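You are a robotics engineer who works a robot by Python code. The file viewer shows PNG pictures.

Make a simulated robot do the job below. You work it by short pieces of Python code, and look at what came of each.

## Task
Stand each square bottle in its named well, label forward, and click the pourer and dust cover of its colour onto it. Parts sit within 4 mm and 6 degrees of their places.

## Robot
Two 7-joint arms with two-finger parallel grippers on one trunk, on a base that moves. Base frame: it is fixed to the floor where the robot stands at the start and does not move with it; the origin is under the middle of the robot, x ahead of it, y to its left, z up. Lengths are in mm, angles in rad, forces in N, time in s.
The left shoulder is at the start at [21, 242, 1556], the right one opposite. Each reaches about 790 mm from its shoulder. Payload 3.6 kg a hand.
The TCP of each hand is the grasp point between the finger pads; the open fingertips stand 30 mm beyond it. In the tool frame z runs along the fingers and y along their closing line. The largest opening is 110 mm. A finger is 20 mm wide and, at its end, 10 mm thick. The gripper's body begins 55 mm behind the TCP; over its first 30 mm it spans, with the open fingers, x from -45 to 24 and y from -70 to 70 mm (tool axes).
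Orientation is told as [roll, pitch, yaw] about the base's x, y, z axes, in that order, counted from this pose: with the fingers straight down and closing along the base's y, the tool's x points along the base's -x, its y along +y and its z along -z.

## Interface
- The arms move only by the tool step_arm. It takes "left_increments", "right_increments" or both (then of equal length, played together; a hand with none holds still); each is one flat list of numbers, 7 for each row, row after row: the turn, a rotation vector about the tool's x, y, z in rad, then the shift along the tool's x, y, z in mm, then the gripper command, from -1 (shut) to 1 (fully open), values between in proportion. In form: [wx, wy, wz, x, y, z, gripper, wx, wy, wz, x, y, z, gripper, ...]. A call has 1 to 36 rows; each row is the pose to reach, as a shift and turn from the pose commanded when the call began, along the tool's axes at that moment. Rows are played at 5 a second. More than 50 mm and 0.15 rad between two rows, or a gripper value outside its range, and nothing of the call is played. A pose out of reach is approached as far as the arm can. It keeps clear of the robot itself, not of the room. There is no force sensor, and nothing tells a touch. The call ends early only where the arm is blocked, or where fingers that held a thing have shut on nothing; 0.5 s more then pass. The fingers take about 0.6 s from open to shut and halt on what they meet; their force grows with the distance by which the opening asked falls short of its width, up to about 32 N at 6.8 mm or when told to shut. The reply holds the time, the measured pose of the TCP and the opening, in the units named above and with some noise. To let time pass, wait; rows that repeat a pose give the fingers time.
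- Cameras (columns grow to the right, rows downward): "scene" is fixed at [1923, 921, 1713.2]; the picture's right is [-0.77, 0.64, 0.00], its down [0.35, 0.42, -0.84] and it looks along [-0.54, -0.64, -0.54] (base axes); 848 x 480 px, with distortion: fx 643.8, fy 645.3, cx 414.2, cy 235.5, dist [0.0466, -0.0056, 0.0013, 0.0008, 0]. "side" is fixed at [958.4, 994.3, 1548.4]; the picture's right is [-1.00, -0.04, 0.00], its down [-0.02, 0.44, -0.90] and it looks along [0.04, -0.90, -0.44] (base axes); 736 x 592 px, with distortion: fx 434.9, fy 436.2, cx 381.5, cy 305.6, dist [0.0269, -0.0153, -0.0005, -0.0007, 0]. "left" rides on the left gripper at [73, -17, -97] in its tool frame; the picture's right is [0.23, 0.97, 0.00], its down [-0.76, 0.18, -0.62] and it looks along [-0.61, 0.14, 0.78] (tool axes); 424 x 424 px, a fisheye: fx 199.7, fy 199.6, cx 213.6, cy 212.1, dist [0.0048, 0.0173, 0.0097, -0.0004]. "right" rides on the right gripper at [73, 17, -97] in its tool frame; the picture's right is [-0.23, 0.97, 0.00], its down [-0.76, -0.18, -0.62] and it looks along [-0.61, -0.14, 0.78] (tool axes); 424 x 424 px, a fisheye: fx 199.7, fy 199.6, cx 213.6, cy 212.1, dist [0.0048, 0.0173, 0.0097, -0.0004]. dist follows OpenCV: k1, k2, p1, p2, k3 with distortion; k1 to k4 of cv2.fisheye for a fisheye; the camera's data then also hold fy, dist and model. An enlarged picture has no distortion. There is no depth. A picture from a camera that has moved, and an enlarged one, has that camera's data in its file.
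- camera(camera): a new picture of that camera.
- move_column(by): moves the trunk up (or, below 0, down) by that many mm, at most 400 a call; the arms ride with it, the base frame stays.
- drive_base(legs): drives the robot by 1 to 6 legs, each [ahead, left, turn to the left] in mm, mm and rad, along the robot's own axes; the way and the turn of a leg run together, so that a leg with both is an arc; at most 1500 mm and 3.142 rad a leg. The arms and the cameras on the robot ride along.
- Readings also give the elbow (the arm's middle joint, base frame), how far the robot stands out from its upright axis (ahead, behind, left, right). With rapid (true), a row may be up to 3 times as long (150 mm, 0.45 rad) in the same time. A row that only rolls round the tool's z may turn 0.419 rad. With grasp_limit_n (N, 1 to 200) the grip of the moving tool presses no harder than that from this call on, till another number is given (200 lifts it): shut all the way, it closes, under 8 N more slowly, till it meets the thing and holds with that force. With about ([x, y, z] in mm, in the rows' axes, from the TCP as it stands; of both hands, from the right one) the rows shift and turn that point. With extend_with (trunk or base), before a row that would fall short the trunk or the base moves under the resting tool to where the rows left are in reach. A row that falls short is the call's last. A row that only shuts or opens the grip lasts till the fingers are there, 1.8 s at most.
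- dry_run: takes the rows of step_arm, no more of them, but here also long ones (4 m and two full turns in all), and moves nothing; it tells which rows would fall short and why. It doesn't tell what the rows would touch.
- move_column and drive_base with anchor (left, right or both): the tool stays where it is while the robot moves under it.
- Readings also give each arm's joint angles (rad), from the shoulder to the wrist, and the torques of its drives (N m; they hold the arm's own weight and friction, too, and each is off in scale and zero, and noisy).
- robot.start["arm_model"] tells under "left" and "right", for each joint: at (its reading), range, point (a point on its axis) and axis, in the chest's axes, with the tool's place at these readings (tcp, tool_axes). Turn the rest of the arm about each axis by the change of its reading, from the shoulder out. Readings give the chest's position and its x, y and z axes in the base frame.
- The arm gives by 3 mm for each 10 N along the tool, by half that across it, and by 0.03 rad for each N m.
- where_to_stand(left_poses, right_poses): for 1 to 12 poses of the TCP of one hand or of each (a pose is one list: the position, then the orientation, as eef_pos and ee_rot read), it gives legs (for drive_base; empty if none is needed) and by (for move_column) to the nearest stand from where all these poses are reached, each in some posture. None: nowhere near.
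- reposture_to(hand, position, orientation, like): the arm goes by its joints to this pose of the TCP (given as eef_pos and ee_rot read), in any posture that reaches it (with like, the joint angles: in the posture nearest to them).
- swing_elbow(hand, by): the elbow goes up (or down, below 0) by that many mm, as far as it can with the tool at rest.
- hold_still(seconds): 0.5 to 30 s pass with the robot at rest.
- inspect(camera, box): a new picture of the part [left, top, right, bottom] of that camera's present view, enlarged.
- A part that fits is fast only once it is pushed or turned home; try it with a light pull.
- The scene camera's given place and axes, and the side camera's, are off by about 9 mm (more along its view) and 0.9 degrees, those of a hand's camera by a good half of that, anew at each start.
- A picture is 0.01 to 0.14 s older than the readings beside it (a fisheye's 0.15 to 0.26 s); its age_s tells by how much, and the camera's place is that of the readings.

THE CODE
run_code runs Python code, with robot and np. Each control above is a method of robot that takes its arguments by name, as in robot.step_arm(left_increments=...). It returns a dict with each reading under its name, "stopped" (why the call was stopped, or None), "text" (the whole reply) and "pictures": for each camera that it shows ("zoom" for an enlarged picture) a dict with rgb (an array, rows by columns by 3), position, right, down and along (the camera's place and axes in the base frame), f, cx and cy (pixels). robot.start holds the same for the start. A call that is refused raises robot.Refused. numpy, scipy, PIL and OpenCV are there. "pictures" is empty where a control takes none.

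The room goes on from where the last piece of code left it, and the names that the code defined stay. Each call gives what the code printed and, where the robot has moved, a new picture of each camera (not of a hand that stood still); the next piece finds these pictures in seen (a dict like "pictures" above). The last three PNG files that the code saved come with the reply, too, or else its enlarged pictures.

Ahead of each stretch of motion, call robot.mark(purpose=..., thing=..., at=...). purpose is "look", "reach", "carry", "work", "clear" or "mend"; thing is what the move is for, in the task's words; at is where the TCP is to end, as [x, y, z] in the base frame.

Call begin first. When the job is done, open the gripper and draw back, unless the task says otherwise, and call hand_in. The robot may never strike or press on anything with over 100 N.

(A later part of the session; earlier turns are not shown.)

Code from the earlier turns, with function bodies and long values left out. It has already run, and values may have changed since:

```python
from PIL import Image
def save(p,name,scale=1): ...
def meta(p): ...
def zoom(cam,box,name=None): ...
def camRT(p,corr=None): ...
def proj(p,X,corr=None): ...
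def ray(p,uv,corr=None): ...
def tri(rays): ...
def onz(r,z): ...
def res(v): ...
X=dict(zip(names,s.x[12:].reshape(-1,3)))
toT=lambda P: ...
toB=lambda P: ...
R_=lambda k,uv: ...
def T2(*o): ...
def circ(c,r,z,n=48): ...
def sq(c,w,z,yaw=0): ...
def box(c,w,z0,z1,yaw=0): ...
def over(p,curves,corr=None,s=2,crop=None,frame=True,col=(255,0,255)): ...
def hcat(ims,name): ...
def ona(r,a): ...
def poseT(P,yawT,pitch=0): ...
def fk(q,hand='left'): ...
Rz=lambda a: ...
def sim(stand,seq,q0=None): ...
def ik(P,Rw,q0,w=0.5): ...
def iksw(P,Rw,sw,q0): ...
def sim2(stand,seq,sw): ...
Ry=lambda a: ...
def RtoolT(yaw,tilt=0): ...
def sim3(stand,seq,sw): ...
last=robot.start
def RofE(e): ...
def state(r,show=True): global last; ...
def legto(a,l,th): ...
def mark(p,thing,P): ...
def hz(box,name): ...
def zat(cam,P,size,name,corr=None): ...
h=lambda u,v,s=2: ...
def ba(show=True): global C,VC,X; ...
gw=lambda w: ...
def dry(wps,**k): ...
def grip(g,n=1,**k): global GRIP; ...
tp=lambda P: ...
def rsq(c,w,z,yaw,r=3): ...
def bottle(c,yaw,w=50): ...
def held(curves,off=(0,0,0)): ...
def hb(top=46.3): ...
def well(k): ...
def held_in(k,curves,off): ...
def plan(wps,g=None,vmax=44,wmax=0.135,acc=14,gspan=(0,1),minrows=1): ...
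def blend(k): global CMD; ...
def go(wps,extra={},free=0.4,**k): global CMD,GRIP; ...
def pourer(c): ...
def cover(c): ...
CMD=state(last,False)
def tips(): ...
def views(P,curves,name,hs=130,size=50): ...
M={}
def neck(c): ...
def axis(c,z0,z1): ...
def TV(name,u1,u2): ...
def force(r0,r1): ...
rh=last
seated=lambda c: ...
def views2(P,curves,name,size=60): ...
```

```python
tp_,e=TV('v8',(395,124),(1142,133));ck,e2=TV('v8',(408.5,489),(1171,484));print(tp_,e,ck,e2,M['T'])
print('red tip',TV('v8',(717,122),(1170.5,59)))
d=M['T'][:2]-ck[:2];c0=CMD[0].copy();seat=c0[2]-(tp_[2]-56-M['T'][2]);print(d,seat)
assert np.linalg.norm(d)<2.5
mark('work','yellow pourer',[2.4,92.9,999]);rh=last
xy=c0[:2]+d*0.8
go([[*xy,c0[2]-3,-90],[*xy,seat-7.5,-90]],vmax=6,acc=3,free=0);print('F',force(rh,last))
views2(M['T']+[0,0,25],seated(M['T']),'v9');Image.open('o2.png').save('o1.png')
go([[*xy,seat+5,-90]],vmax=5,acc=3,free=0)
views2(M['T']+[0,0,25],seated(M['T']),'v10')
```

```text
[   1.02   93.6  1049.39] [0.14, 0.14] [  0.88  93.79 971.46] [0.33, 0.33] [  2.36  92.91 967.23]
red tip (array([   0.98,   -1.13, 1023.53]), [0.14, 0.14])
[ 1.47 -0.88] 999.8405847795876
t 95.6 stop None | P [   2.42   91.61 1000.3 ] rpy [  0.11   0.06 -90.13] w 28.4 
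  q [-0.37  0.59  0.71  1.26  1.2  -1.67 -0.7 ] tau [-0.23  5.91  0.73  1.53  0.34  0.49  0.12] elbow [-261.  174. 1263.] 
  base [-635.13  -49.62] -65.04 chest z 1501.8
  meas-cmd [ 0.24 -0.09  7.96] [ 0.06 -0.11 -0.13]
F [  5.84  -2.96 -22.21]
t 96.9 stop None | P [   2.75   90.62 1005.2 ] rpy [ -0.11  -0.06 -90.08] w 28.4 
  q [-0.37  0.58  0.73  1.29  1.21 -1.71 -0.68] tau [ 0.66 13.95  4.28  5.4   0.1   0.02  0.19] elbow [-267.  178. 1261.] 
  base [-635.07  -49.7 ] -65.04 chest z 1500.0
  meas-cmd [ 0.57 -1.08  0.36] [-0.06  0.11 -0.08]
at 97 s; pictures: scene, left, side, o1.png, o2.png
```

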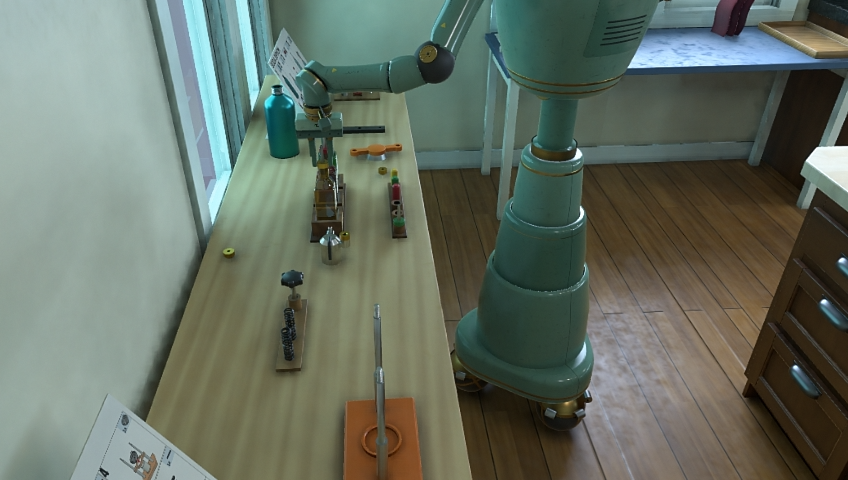

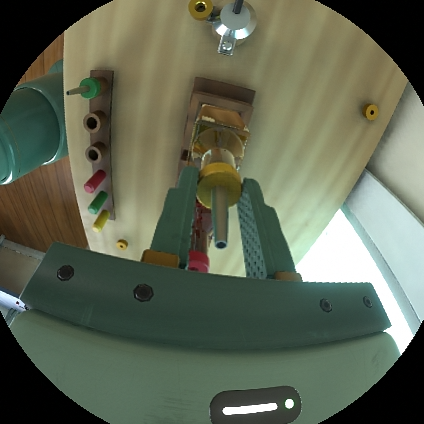

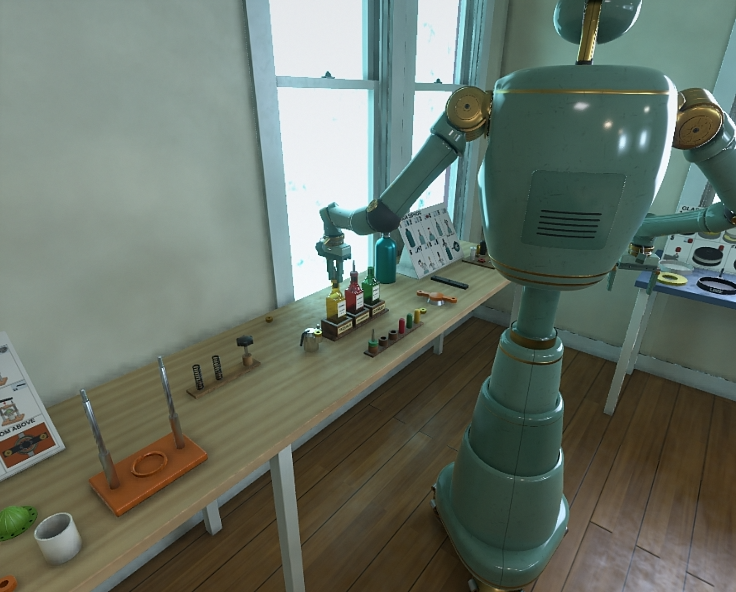

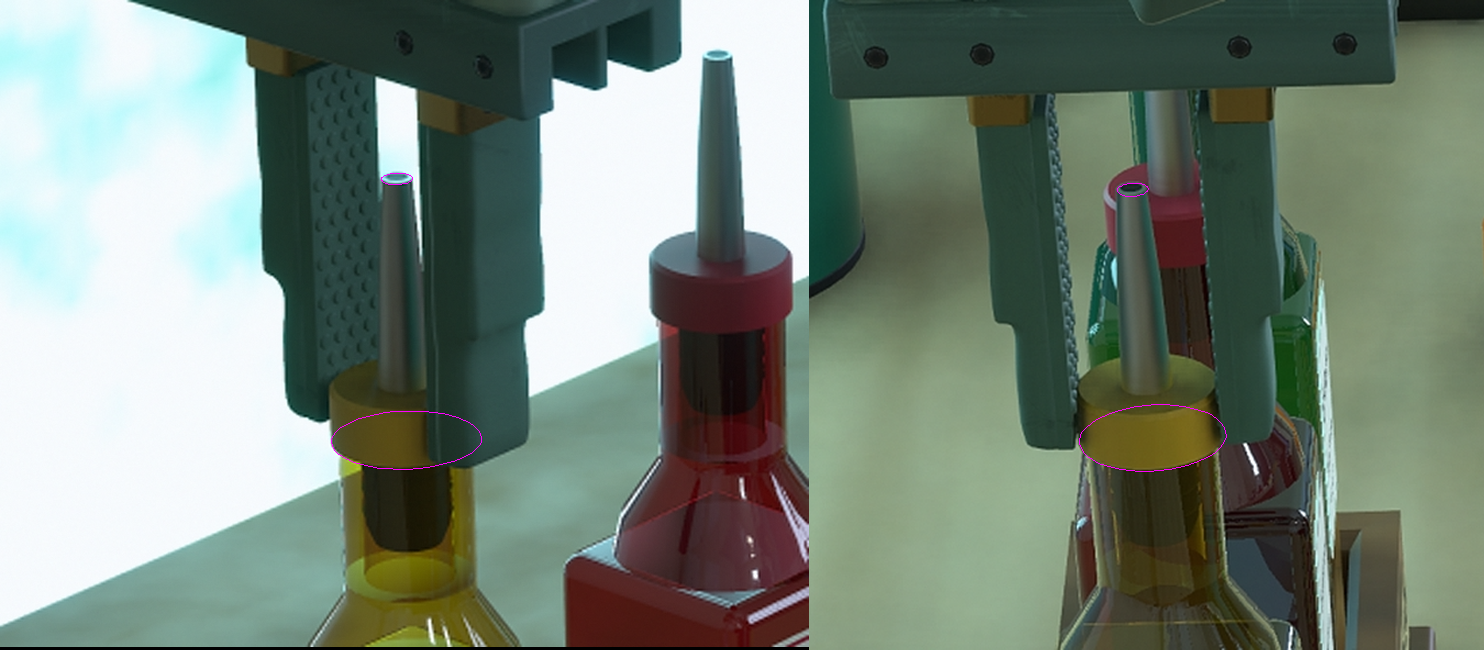

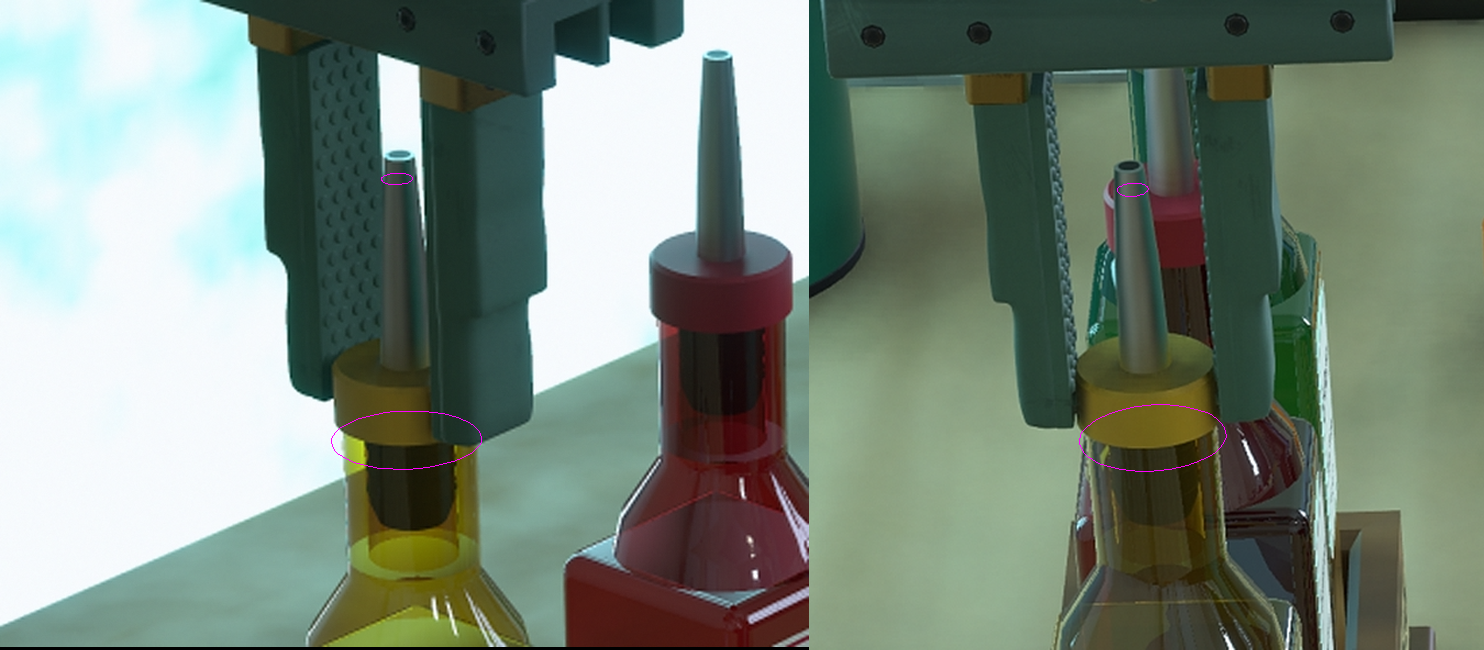

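```python
go([[xy[0]-0.4,xy[1],seat-1.5,-90]],vmax=5,acc=4,free=0)
mark('clear','yellow pourer',[2,92,1065])
grip(gw(52))
mark('reach','green pourer',[-187.7,122.5,844])
go([[1.8,91.7,1045,-90],[-25,96,1070,-90],[-110,111,1025,-90],[-176,121,935,-90],[-188.8,122.5,895,-90],[-188.8,122.5,845.3,-90]],vmax=38,acc=10,free=0)
views2([-188,122.5,835],pourer(toT(X['pg']))[:3]+tips(),'v11',50)
```

```text
t 97.7 stop None | P [   1.79   91.29 1000.1 ] rpy [  0.    -0.06 -90.13] w 28.4 
  q [-0.36  0.58  0.72  1.28  1.2  -1.69 -0.69] tau [ 0.73 12.71  3.97  5.18 -0.06  0.09  0.14] elbow [-267.  173. 1264.] 
  base [-635.07  -49.7 ] -65.04 chest z 1501.2
  meas-cmd [ 0.01 -0.41  1.76] [-0.06  0.   -0.13]
t 98.3 stop None | P [  1.33  91.94 999.2 ] rpy [  0.    -0.06 -90.08] w 52.5 
  q [-0.37  0.58  0.72  1.28  1.2  -1.69 -0.69] tau [ 1.13 12.77  3.68  4.55  0.02 -0.02  0.19] elbow [-268.  175. 1260.] 
  base [-635.07  -49.7 ] -65.04 chest z 1501.2
t 101.5 stop None | P [-188.86  123.35  845.7 ] rpy [  0.    -0.06 -90.13] w 52.5 
  q [-0.51  0.14  0.64  1.25  0.81 -1.13 -0.96] tau [-3.74  5.36  2.3   4.42 -0.08 -0.04  0.17] elbow [-403.  176. 1222.] 
  base [-635.07  -49.7 ] -65.04 chest z 1500.9
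  meas-cmd [-0.06  0.85  0.4 ] [-0.06  0.   -0.13]
at 102 s; pictures: scene, left, side, o2.png
```

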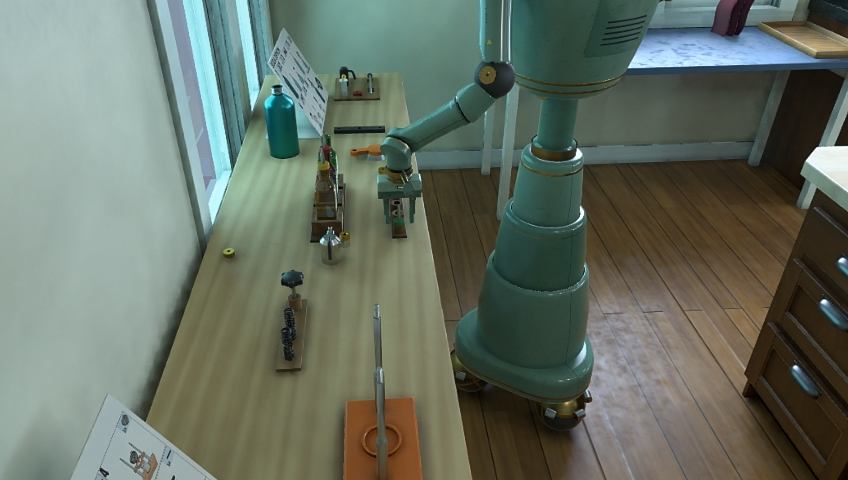

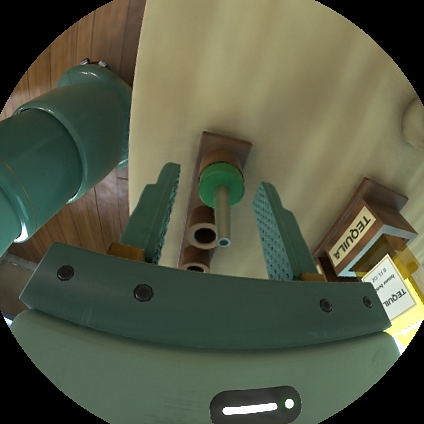

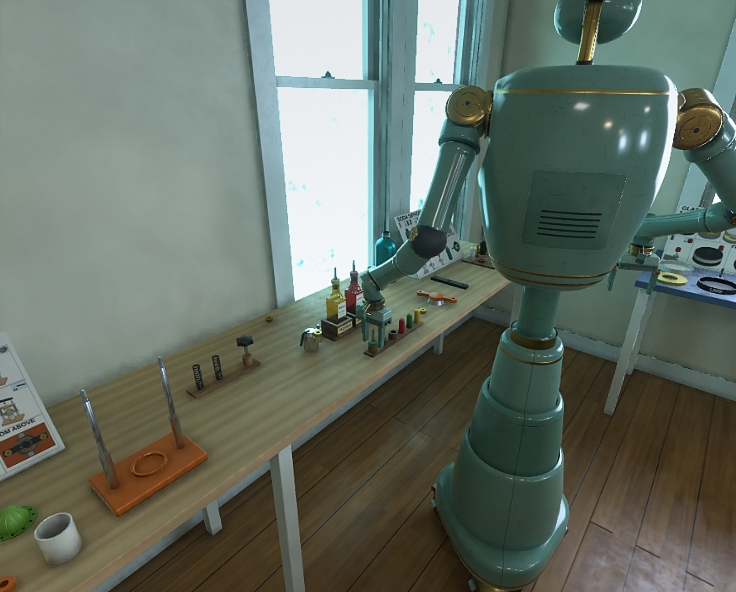

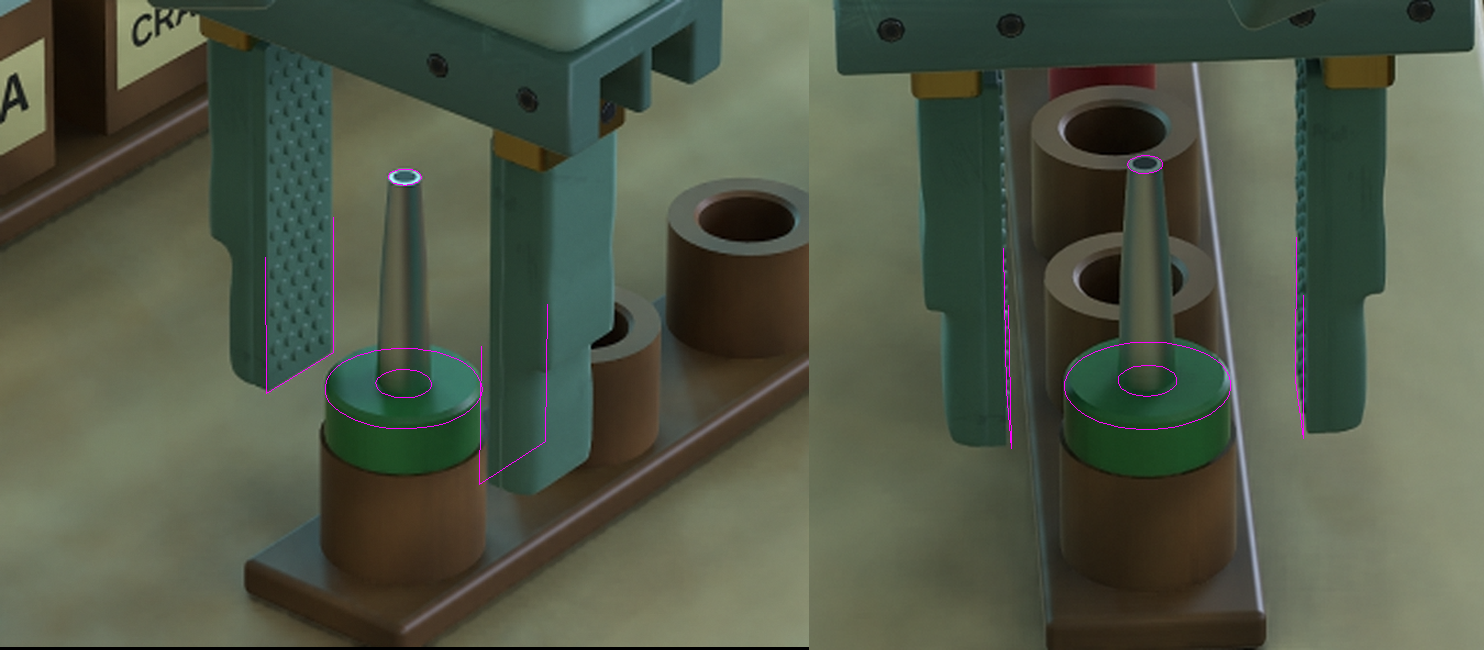

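```python
go([[-187.9,122.4,843.3,-90]],g=gw(38),free=0)
grip(-1)
if 27<last['left_gripper_width']<29.5:
    mark('carry','green pourer',[2.4,-95.6,999])
    go([[-187.9,122.4,886,-90],[-165,85,975,-90],[-90,-45,1036,-90],[1.8,-96.3,1028,-90]],vmax=36,acc=9,free=0)
    views2(M['S']+[0,0,40],neck(M['S'])+axis(M['S'],967,1060),'v12')
```

```text
t 102.2 stop None | P [-187.26  121.79  844.1 ] rpy [  0.    -0.06 -90.13] w 37.1 
  q [-0.5   0.15  0.64  1.23  0.81 -1.12 -0.97] tau [-3.42  5.67  2.16  4.26  0.01 -0.04  0.17] elbow [-402.  176. 1220.] 
  base [-635.07  -49.7 ] -65.04 chest z 1500.9
  meas-cmd [ 0.64 -0.61  0.8 ] [-0.06  0.   -0.13]
t 102.8 stop None | P [-187.48  121.75  843.9 ] rpy [  0.    -0.06 -90.13] w 28.6 
  q [-0.5   0.15  0.64  1.23  0.81 -1.12 -0.97] tau [-2.96  6.26  2.14  4.03  0.01  0.08  0.15] elbow [-404.  176. 1220.] 
  base [-635.07  -49.7 ] -65.04 chest z 1500.9
t 106.5 stop None | P [   2.03  -97.57 1027.3 ] rpy [  0.    -0.06 -90.13] w 28.6 
  q [ 0.07  0.5   0.46  1.31  1.05 -1.96 -0.32] tau [ 6.99 10.55  2.51  6.02 -0.03  0.04  0.19] elbow [-241.   62. 1238.] 
  base [-635.07  -49.7 ] -65.04 chest z 1501.6
  meas-cmd [ 0.23 -1.27 -0.7 ] [-0.06  0.   -0.13]
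at 106 s; pictures: scene, left, side, o2.png
```

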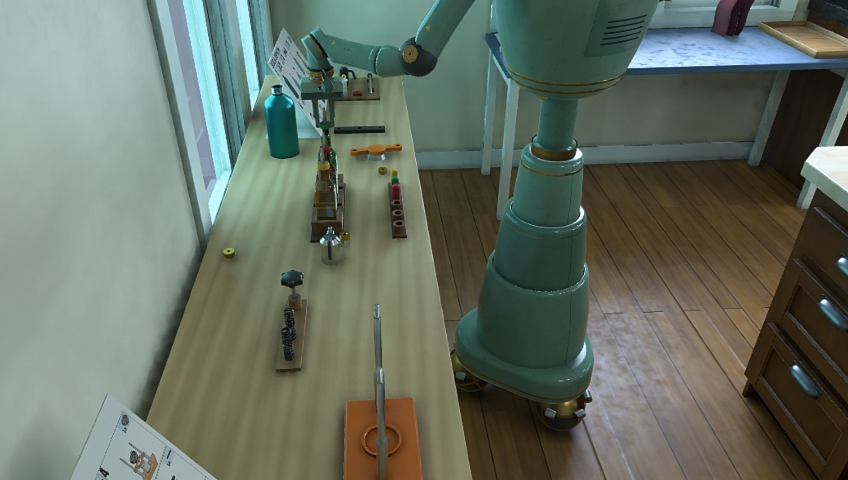

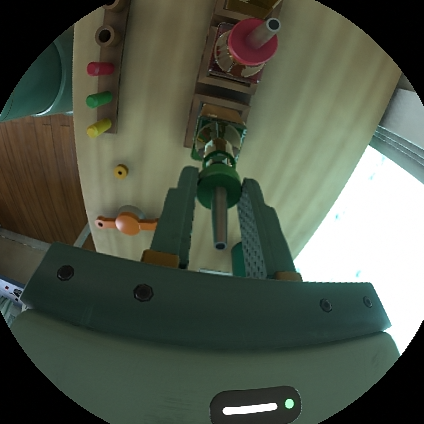

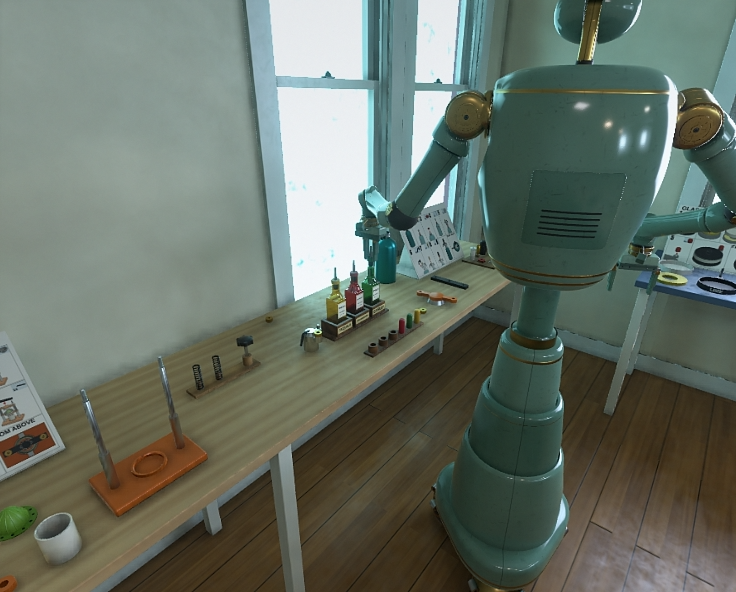

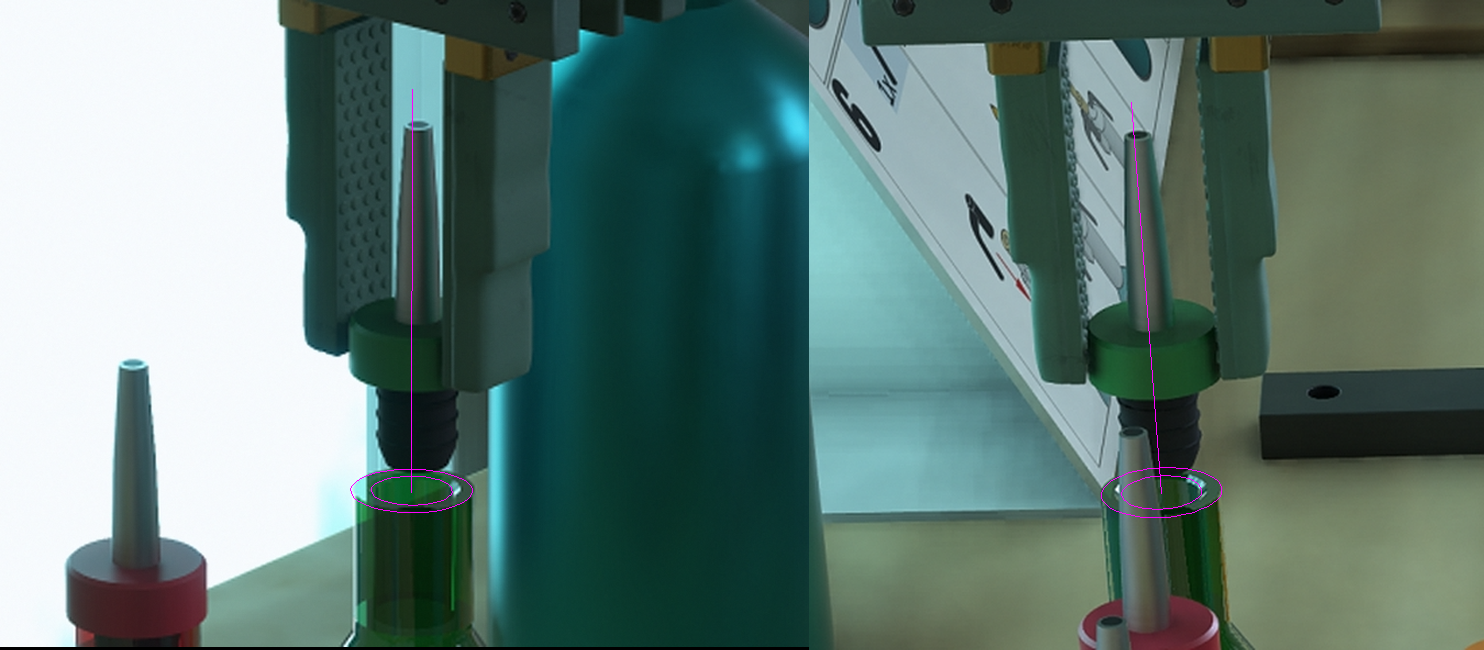

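```python
tp_,e=TV('v12',(418,125),(1137.5,135));ck,e2=TV('v12',(417.5,460),(1161.5,463));print(tp_,e,ck,e2,M['S'])
d=M['S'][:2]-ck[:2];c0=CMD[0].copy();seat=c0[2]-(tp_[2]-56-M['S'][2]);print(d,seat)
assert np.linalg.norm(d)<2.5
mark('work','green pourer',[2.4,-95.6,999]);rh=last
xy=c0[:2]+d*0.6
go([[*xy,c0[2]-4,-90],[*xy,seat-7.5,-90]],vmax=6,acc=3,free=0);print('F',force(rh,last))
views2(M['S']+[0,0,25],seated(M['S']),'v13');Image.open('o2.png').save('o1.png')
go([[*xy,seat+5,-90]],vmax=5,acc=3,free=0)
views2(M['S']+[0,0,25],seated(M['S']),'v14')
```

```text
[   1.79  -96.79 1051.99] [0.07, 0.07] [  2.04 -97.15 974.06] [0.18, 0.18] [  2.38 -95.62 967.37]
[0.34 1.53] 999.3754187392893
t 108.3 stop None | P [   1.96  -97.13 1000.3 ] rpy [  0.11  -0.11 -90.13] w 28.6 
  q [ 0.09  0.5   0.42  1.18  0.98 -1.81 -0.41] tau [ 2.03  5.9   0.36  1.59 -0.2   0.18  0.14] elbow [-239.   56. 1236.] 
  base [-635.07  -49.7 ] -65.04 chest z 1501.7
  meas-cmd [-0.04 -1.75  8.42] [-0.11 -0.11 -0.13]
F [  0.98   0.4  -17.03]
t 109.3 stop None | P [   1.98  -95.77 1004.  ] rpy [ -0.    -0.11 -90.08] w 28.6 
  q [ 0.08  0.5   0.43  1.22  1.   -1.84 -0.39] tau [ 7.98 11.43  2.59  6.73 -0.1  -0.16  0.19] elbow [-238.   57. 1236.] 
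  base [-635.07  -49.7 ] -65.04 chest z 1501.2
  meas-cmd [-0.03 -0.39 -0.38] [-0.11  0.   -0.08]
at 109 s; pictures: scene, left, side, o1.png, o2.png
```

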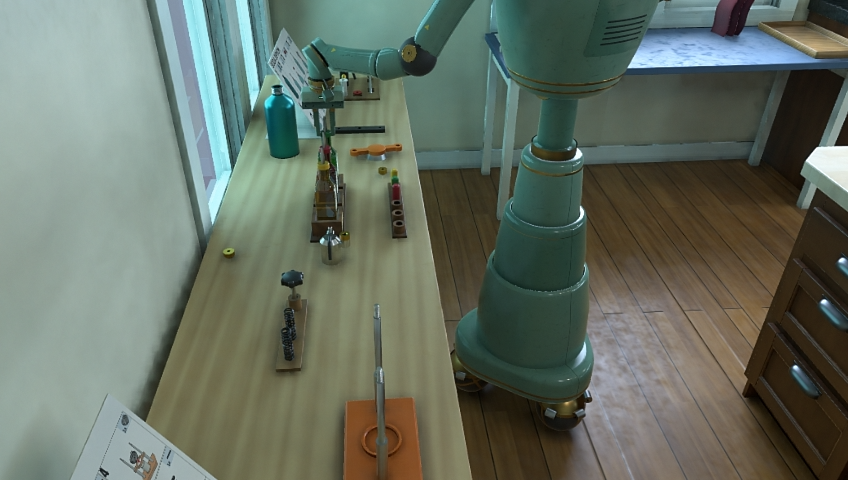

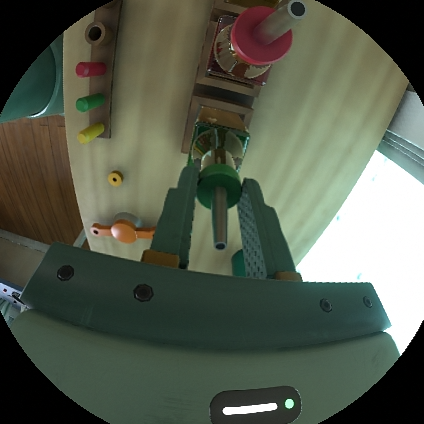

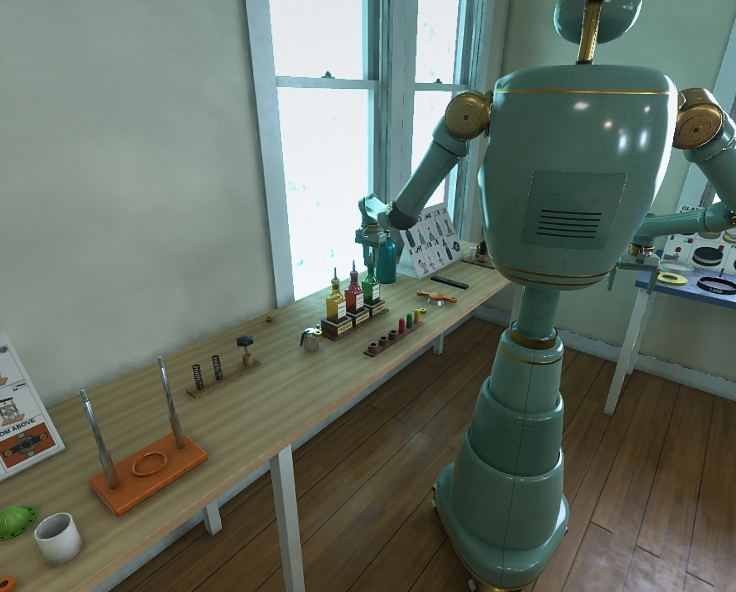

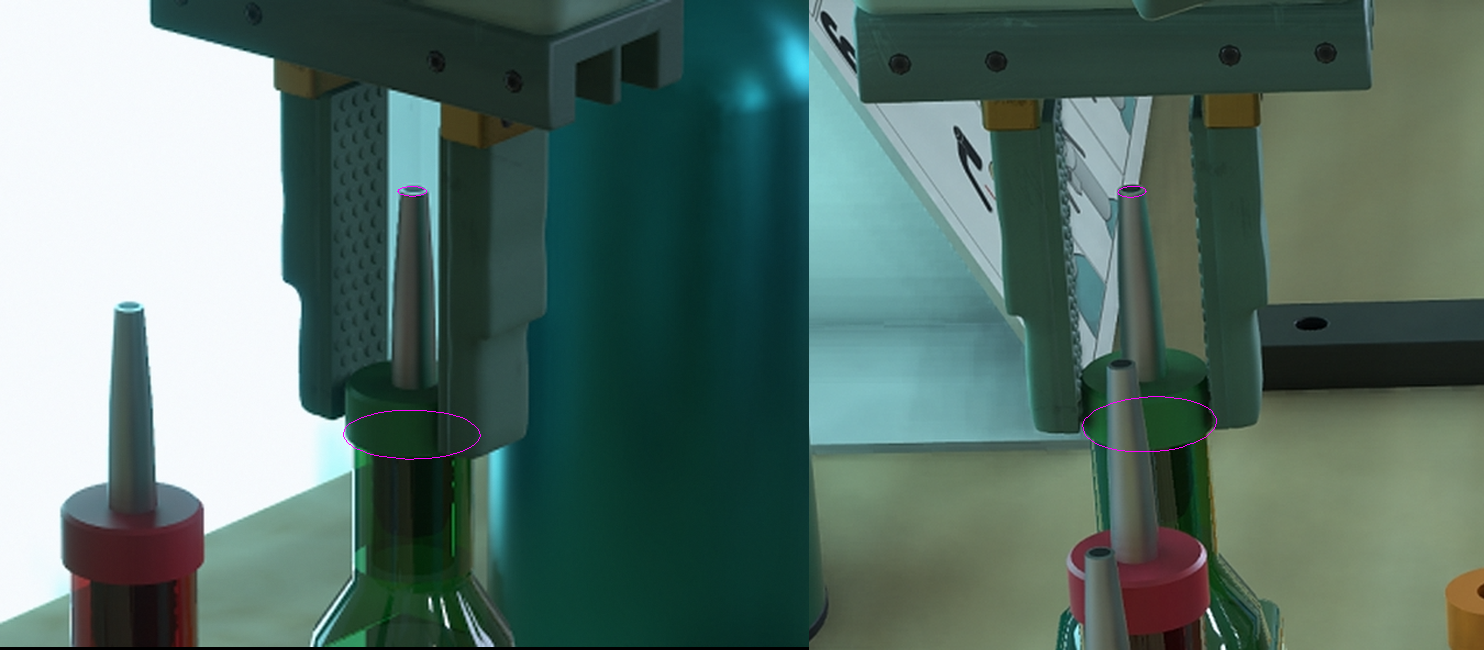

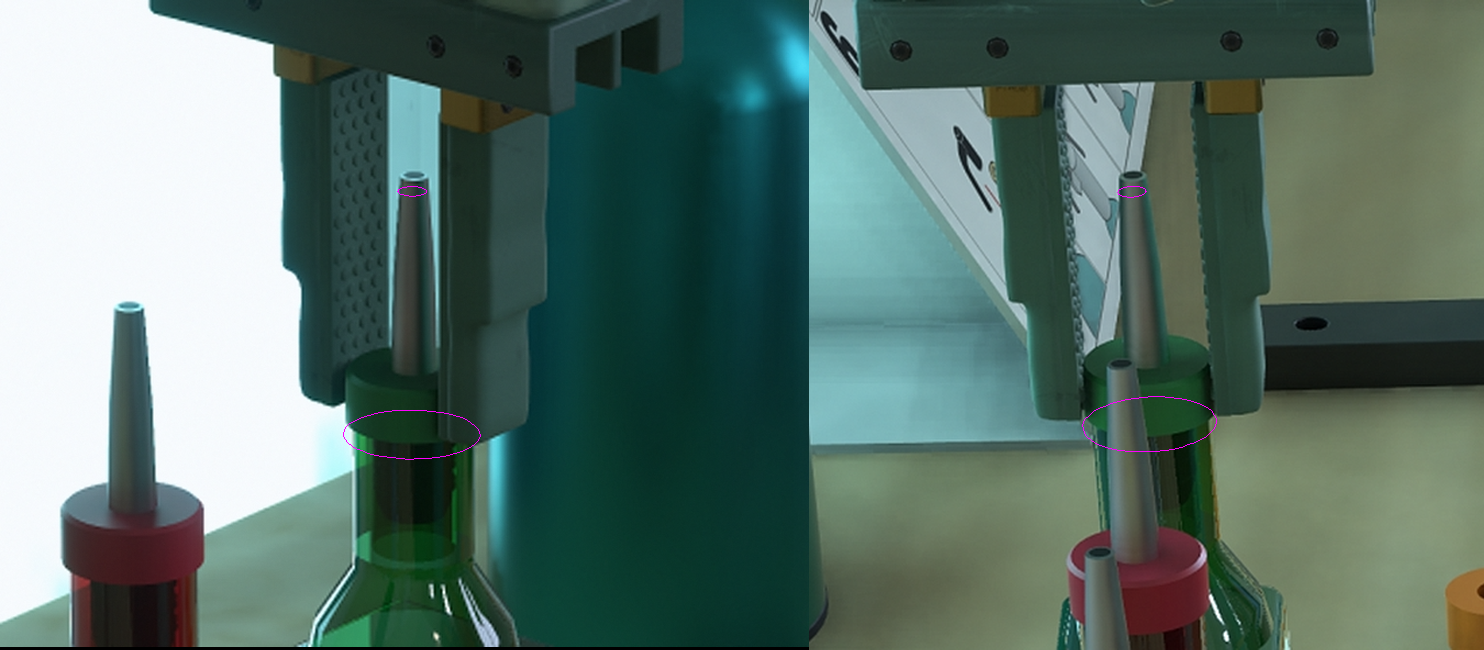

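```python
go([[xy[0],xy[1]-1,seat-1.5,-90]],vmax=5,acc=4,free=0)
mark('clear','green pourer',[2,-96,1065])
grip(gw(48))
mark('reach','green dust cover',[-188.1,-85.3,832])
go([[2,-96.4,1045,-90],[-25,-95,1070,-90],[-110,-90,1025,-90],[-176,-86,925,-90],[-188.6,-85.1,875,-90],[-188.6,-85.1,832,-90]],vmax=38,acc=10,free=0)
views([-188,-85.3,820],cover(toT(X['cg']))+tips(),'v15')
```

```text
t 110.2 stop None | P [  0.91 -97.38 999.8 ] rpy [ -0.11  -0.06 -90.13] w 28.6 
  q [ 0.09  0.5   0.42  1.19  0.99 -1.82 -0.4 ] tau [ 7.38 10.75  1.81  5.14 -0.07  0.18  0.13] elbow [-237.   54. 1234.] 
  base [-635.07  -49.7 ] -65.04 chest z 1500.5
  meas-cmd [-1.09 -1.    1.92] [-0.06  0.11 -0.13]
t 110.8 stop None | P [  2.21 -96.95 998.7 ] rpy [ -0.11   0.06 -90.13] w 47.6 
  q [ 0.09  0.5   0.42  1.19  0.99 -1.81 -0.4 ] tau [ 6.99 10.27  2.19  5.98 -0.05  0.09  0.1 ] elbow [-238.   53. 1236.] 
  base [-635.07  -49.7 ] -65.04 chest z 1501.1
t 114.1 stop None | P [-190.46  -85.92  831.6 ] rpy [ -0.11   0.06 -90.13] w 47.6 
  q [-0.16  0.2   0.2   1.13  0.61 -1.21 -0.41] tau [ 3.3   5.13  1.17  5.05  0.05 -0.01  0.18] elbow [-354.   81. 1196.] 
  base [-635.07  -49.7 ] -65.04 chest z 1500.6
  meas-cmd [-1.86 -0.82 -0.4 ] [ 0.06  0.11 -0.13]
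at 114 s; pictures: scene, left, side, o1.png, o2.png
```

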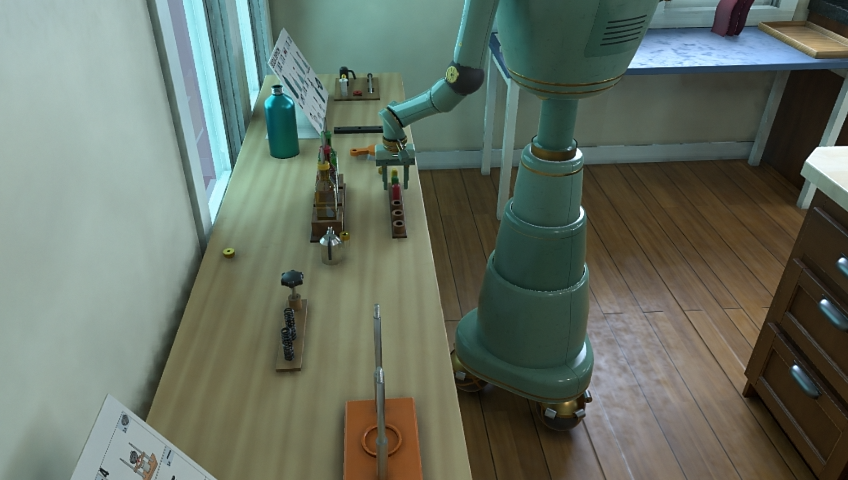

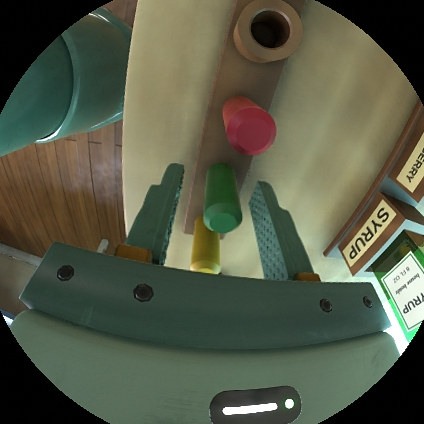

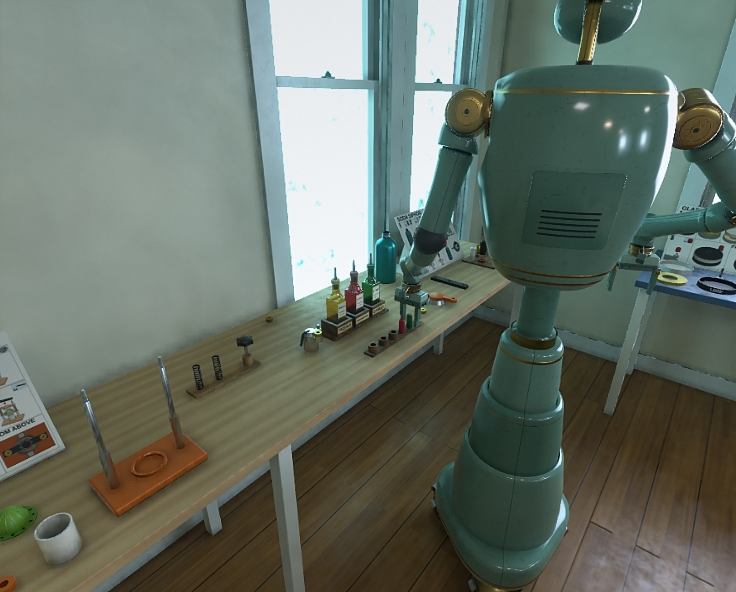

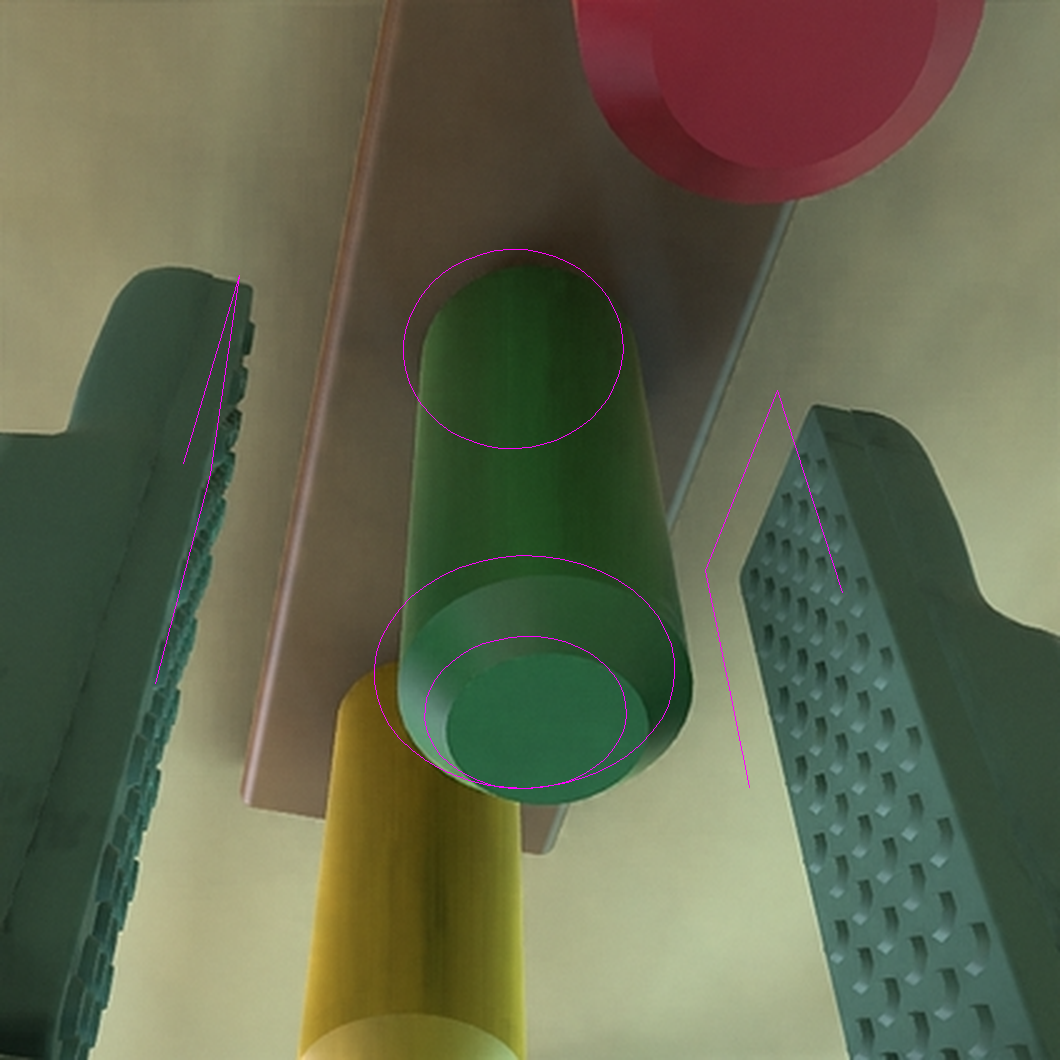

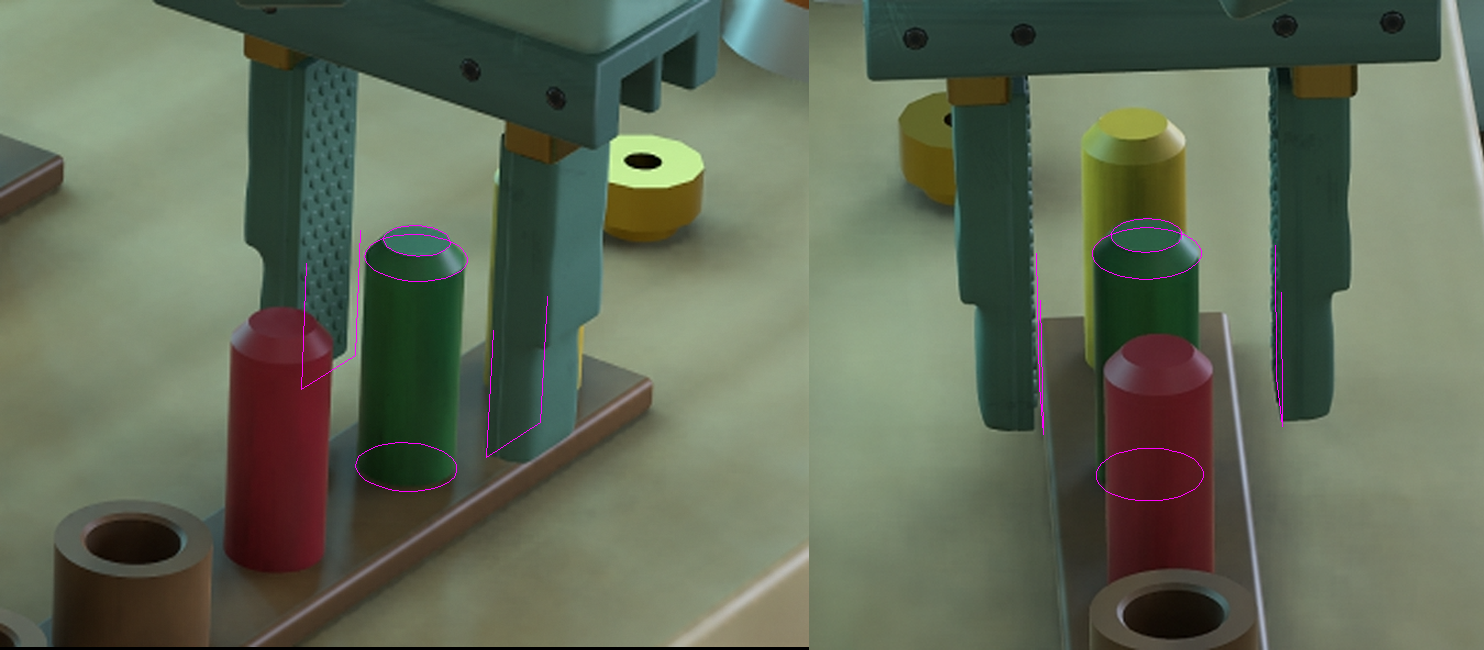

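```python
views2(M['C']+[0,0,45],sum([seated(M[k])[:1] for k in 'TCS'],[]),'v16');Image.open('o2.png').save('o1.png')
go([[-187.2,-85.1,832,-90]],g=gw(30),free=0)
grip(-1)
if 17<last['left_gripper_width']<22:
    mark('carry','green dust cover',[2,-96.5,1023])
    go([[-187.2,-85.1,888,-90],[-168,-86,985,-90],[-85,-91,1082,-90],[2.0,-96.0,1076,-90]],vmax=36,acc=9,free=0)
    views2(M['S']+[0,0,70],axis(M['S'],1000,1130),'v17')
```

```text
t 114.8 stop None | P [-188.73  -85.43  832.6 ] rpy [ -0.11   0.06 -90.13] w 30.4 
  q [-0.15  0.21  0.2   1.13  0.61 -1.21 -0.42] tau [2.85 5.5  1.29 4.47 0.02 0.04 0.17] elbow [-352.   80. 1197.] 
  base [-635.07  -49.7 ] -65.04 chest z 1500.6
  meas-cmd [-1.53 -0.33  0.6 ] [ 0.06  0.11 -0.13]
t 115.4 stop None | P [-188.61  -85.6   832.2 ] rpy [ -0.11   0.06 -90.13] w 20.3 
  q [-0.15  0.21  0.2   1.13  0.61 -1.21 -0.42] tau [3.66 5.03 0.97 4.95 0.01 0.02 0.12] elbow [-352.   80. 1197.] 
  base [-635.07  -49.7 ] -65.04 chest z 1500.6
t 118.8 stop None | P [   1.6   -97.14 1076.5 ] rpy [ -0.11   0.06 -90.13] w 20.3 
  q [ 0.09  0.48  0.54  1.46  1.17 -2.23 -0.18] tau [ 6.94 11.37  2.04  5.94 -0.08  0.13  0.1 ] elbow [-242.   56. 1232.] 
  base [-635.07  -49.7 ] -65.04 chest z 1501.2
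  meas-cmd [-0.4  -1.14  0.5 ] [ 0.06  0.11 -0.13]
at 119 s; pictures: scene, left, side, o1.png, o2.png
```

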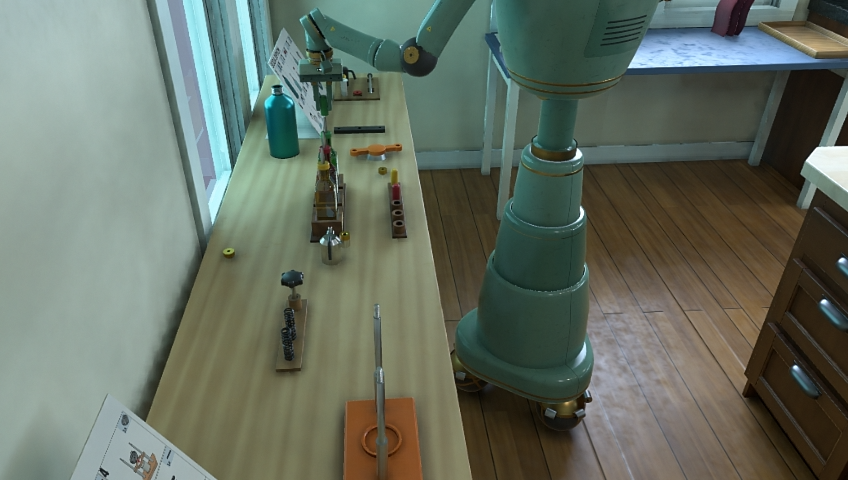

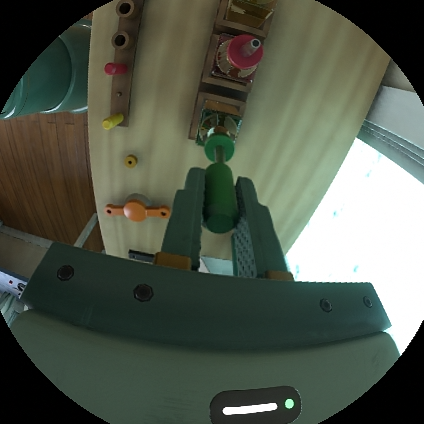

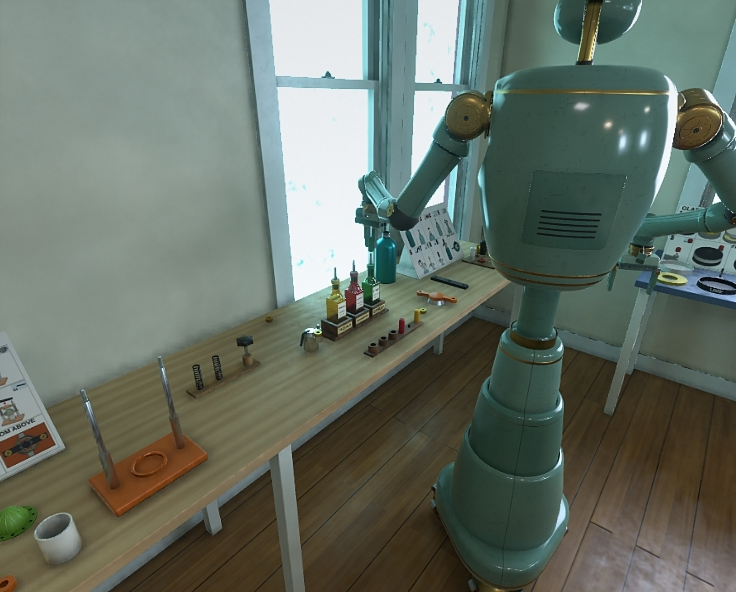

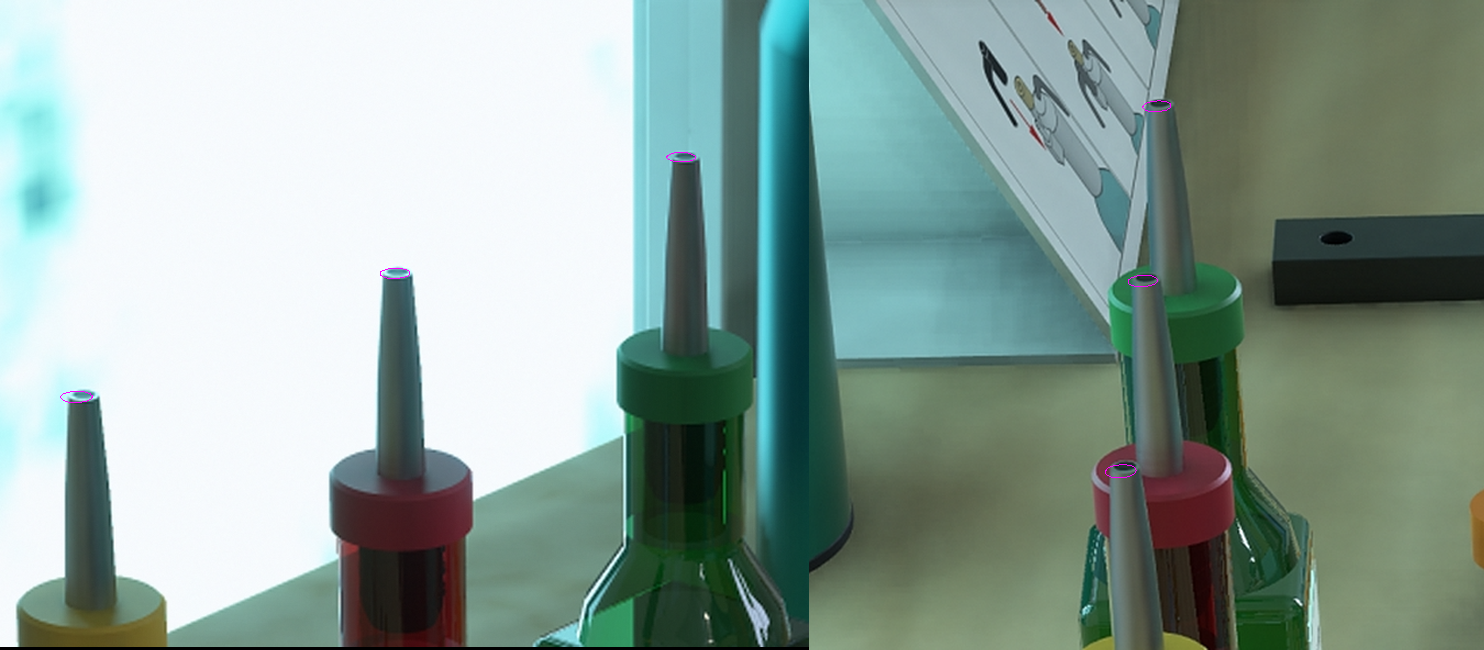

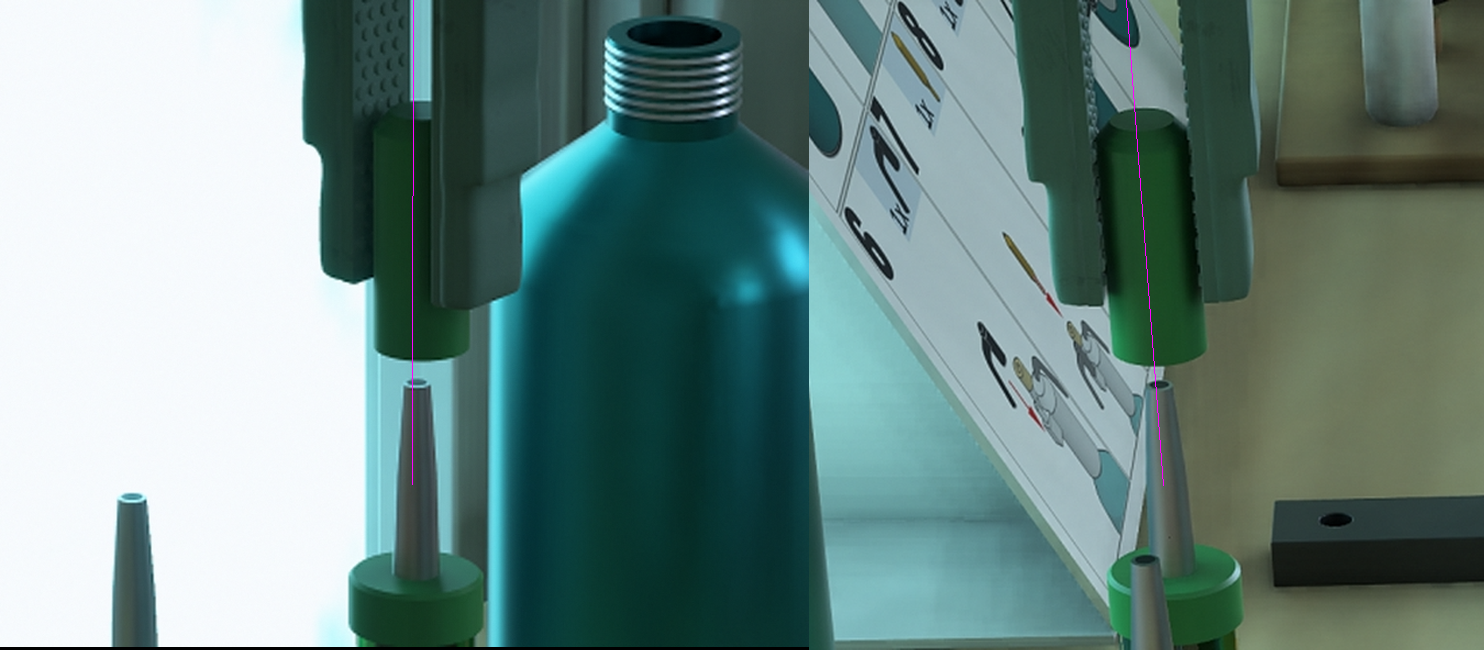

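```python
TIP={k:TV('v16',u1,u2)[0] for k,u1,u2 in [('T',(83,396),(1124.5,467)),('C',(397.5,272),(1146.5,278.5)),('S',(684.5,157),(1159.5,103.5))]};print(TIP)
def fit_cover(k,name,u1,u2,thing,press=6):
    global xy,seat,rh
    cb,e=TV(name,u1,u2);d=TIP[k][:2]-cb[:2];c0=CMD[0].copy();seat=c0[2]-(cb[2]-(TIP[k][2]-45));print(cb,e,d,seat)
    assert np.linalg.norm(d)<3
    mark('work',thing,[*TIP[k][:2],seat]);rh=last
    xy=c0[:2]+d*0.8
    go([[*xy,c0[2]-6,-90],[*xy,seat-press,-90]],vmax=8,acc=3,free=0);print('F',force(rh,last))
    views2(M[k]+[0,0,25],cover(TIP[k]+[0,0,9])[::2],name+'p');Image.open('o2.png').save('o1.png')
def pull(k,name):
    go([[*xy,seat+5,-90]],vmax=5,acc=3,free=0)
    views2(M[k]+[0,0,25],cover(TIP[k]+[0,0,9])[::2],name+'q')
fit_cover('S','v17',(421.5,346),(1159.5,347),'green dust cover')
if abs(last['left_eef_pos'][2]-seat)<2: pull('S','v17')
```

```text
{'T': array([   1.61,   91.81, 1023.47]), 'C': array([   0.9 ,   -1.33, 1023.64]), 'S': array([   1.79,  -96.06, 1023.63])}
[   1.03  -97.17 1032.1 ] [0.18, 0.18] [0.75 1.11] 1022.5372803616245
t 121.0 stop None | P [   2.04  -95.85 1024.8 ] rpy [  0.    -0.11 -90.13] w 20.3 
  q [ 0.09  0.5   0.47  1.28  1.03 -1.94 -0.35] tau [ 3.01  7.09  0.48  1.22 -0.47  0.32  0.11] elbow [-242.   54. 1236.] 
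  base [-635.21  -49.68] -65.04 chest z 1499.9
  meas-cmd [-0.57 -0.73  8.26] [-0.11  0.   -0.13]
F [  7.87  -2.52 -22.6 ]
at 121 s; pictures: scene, left, side, o2.png, o1.png
```

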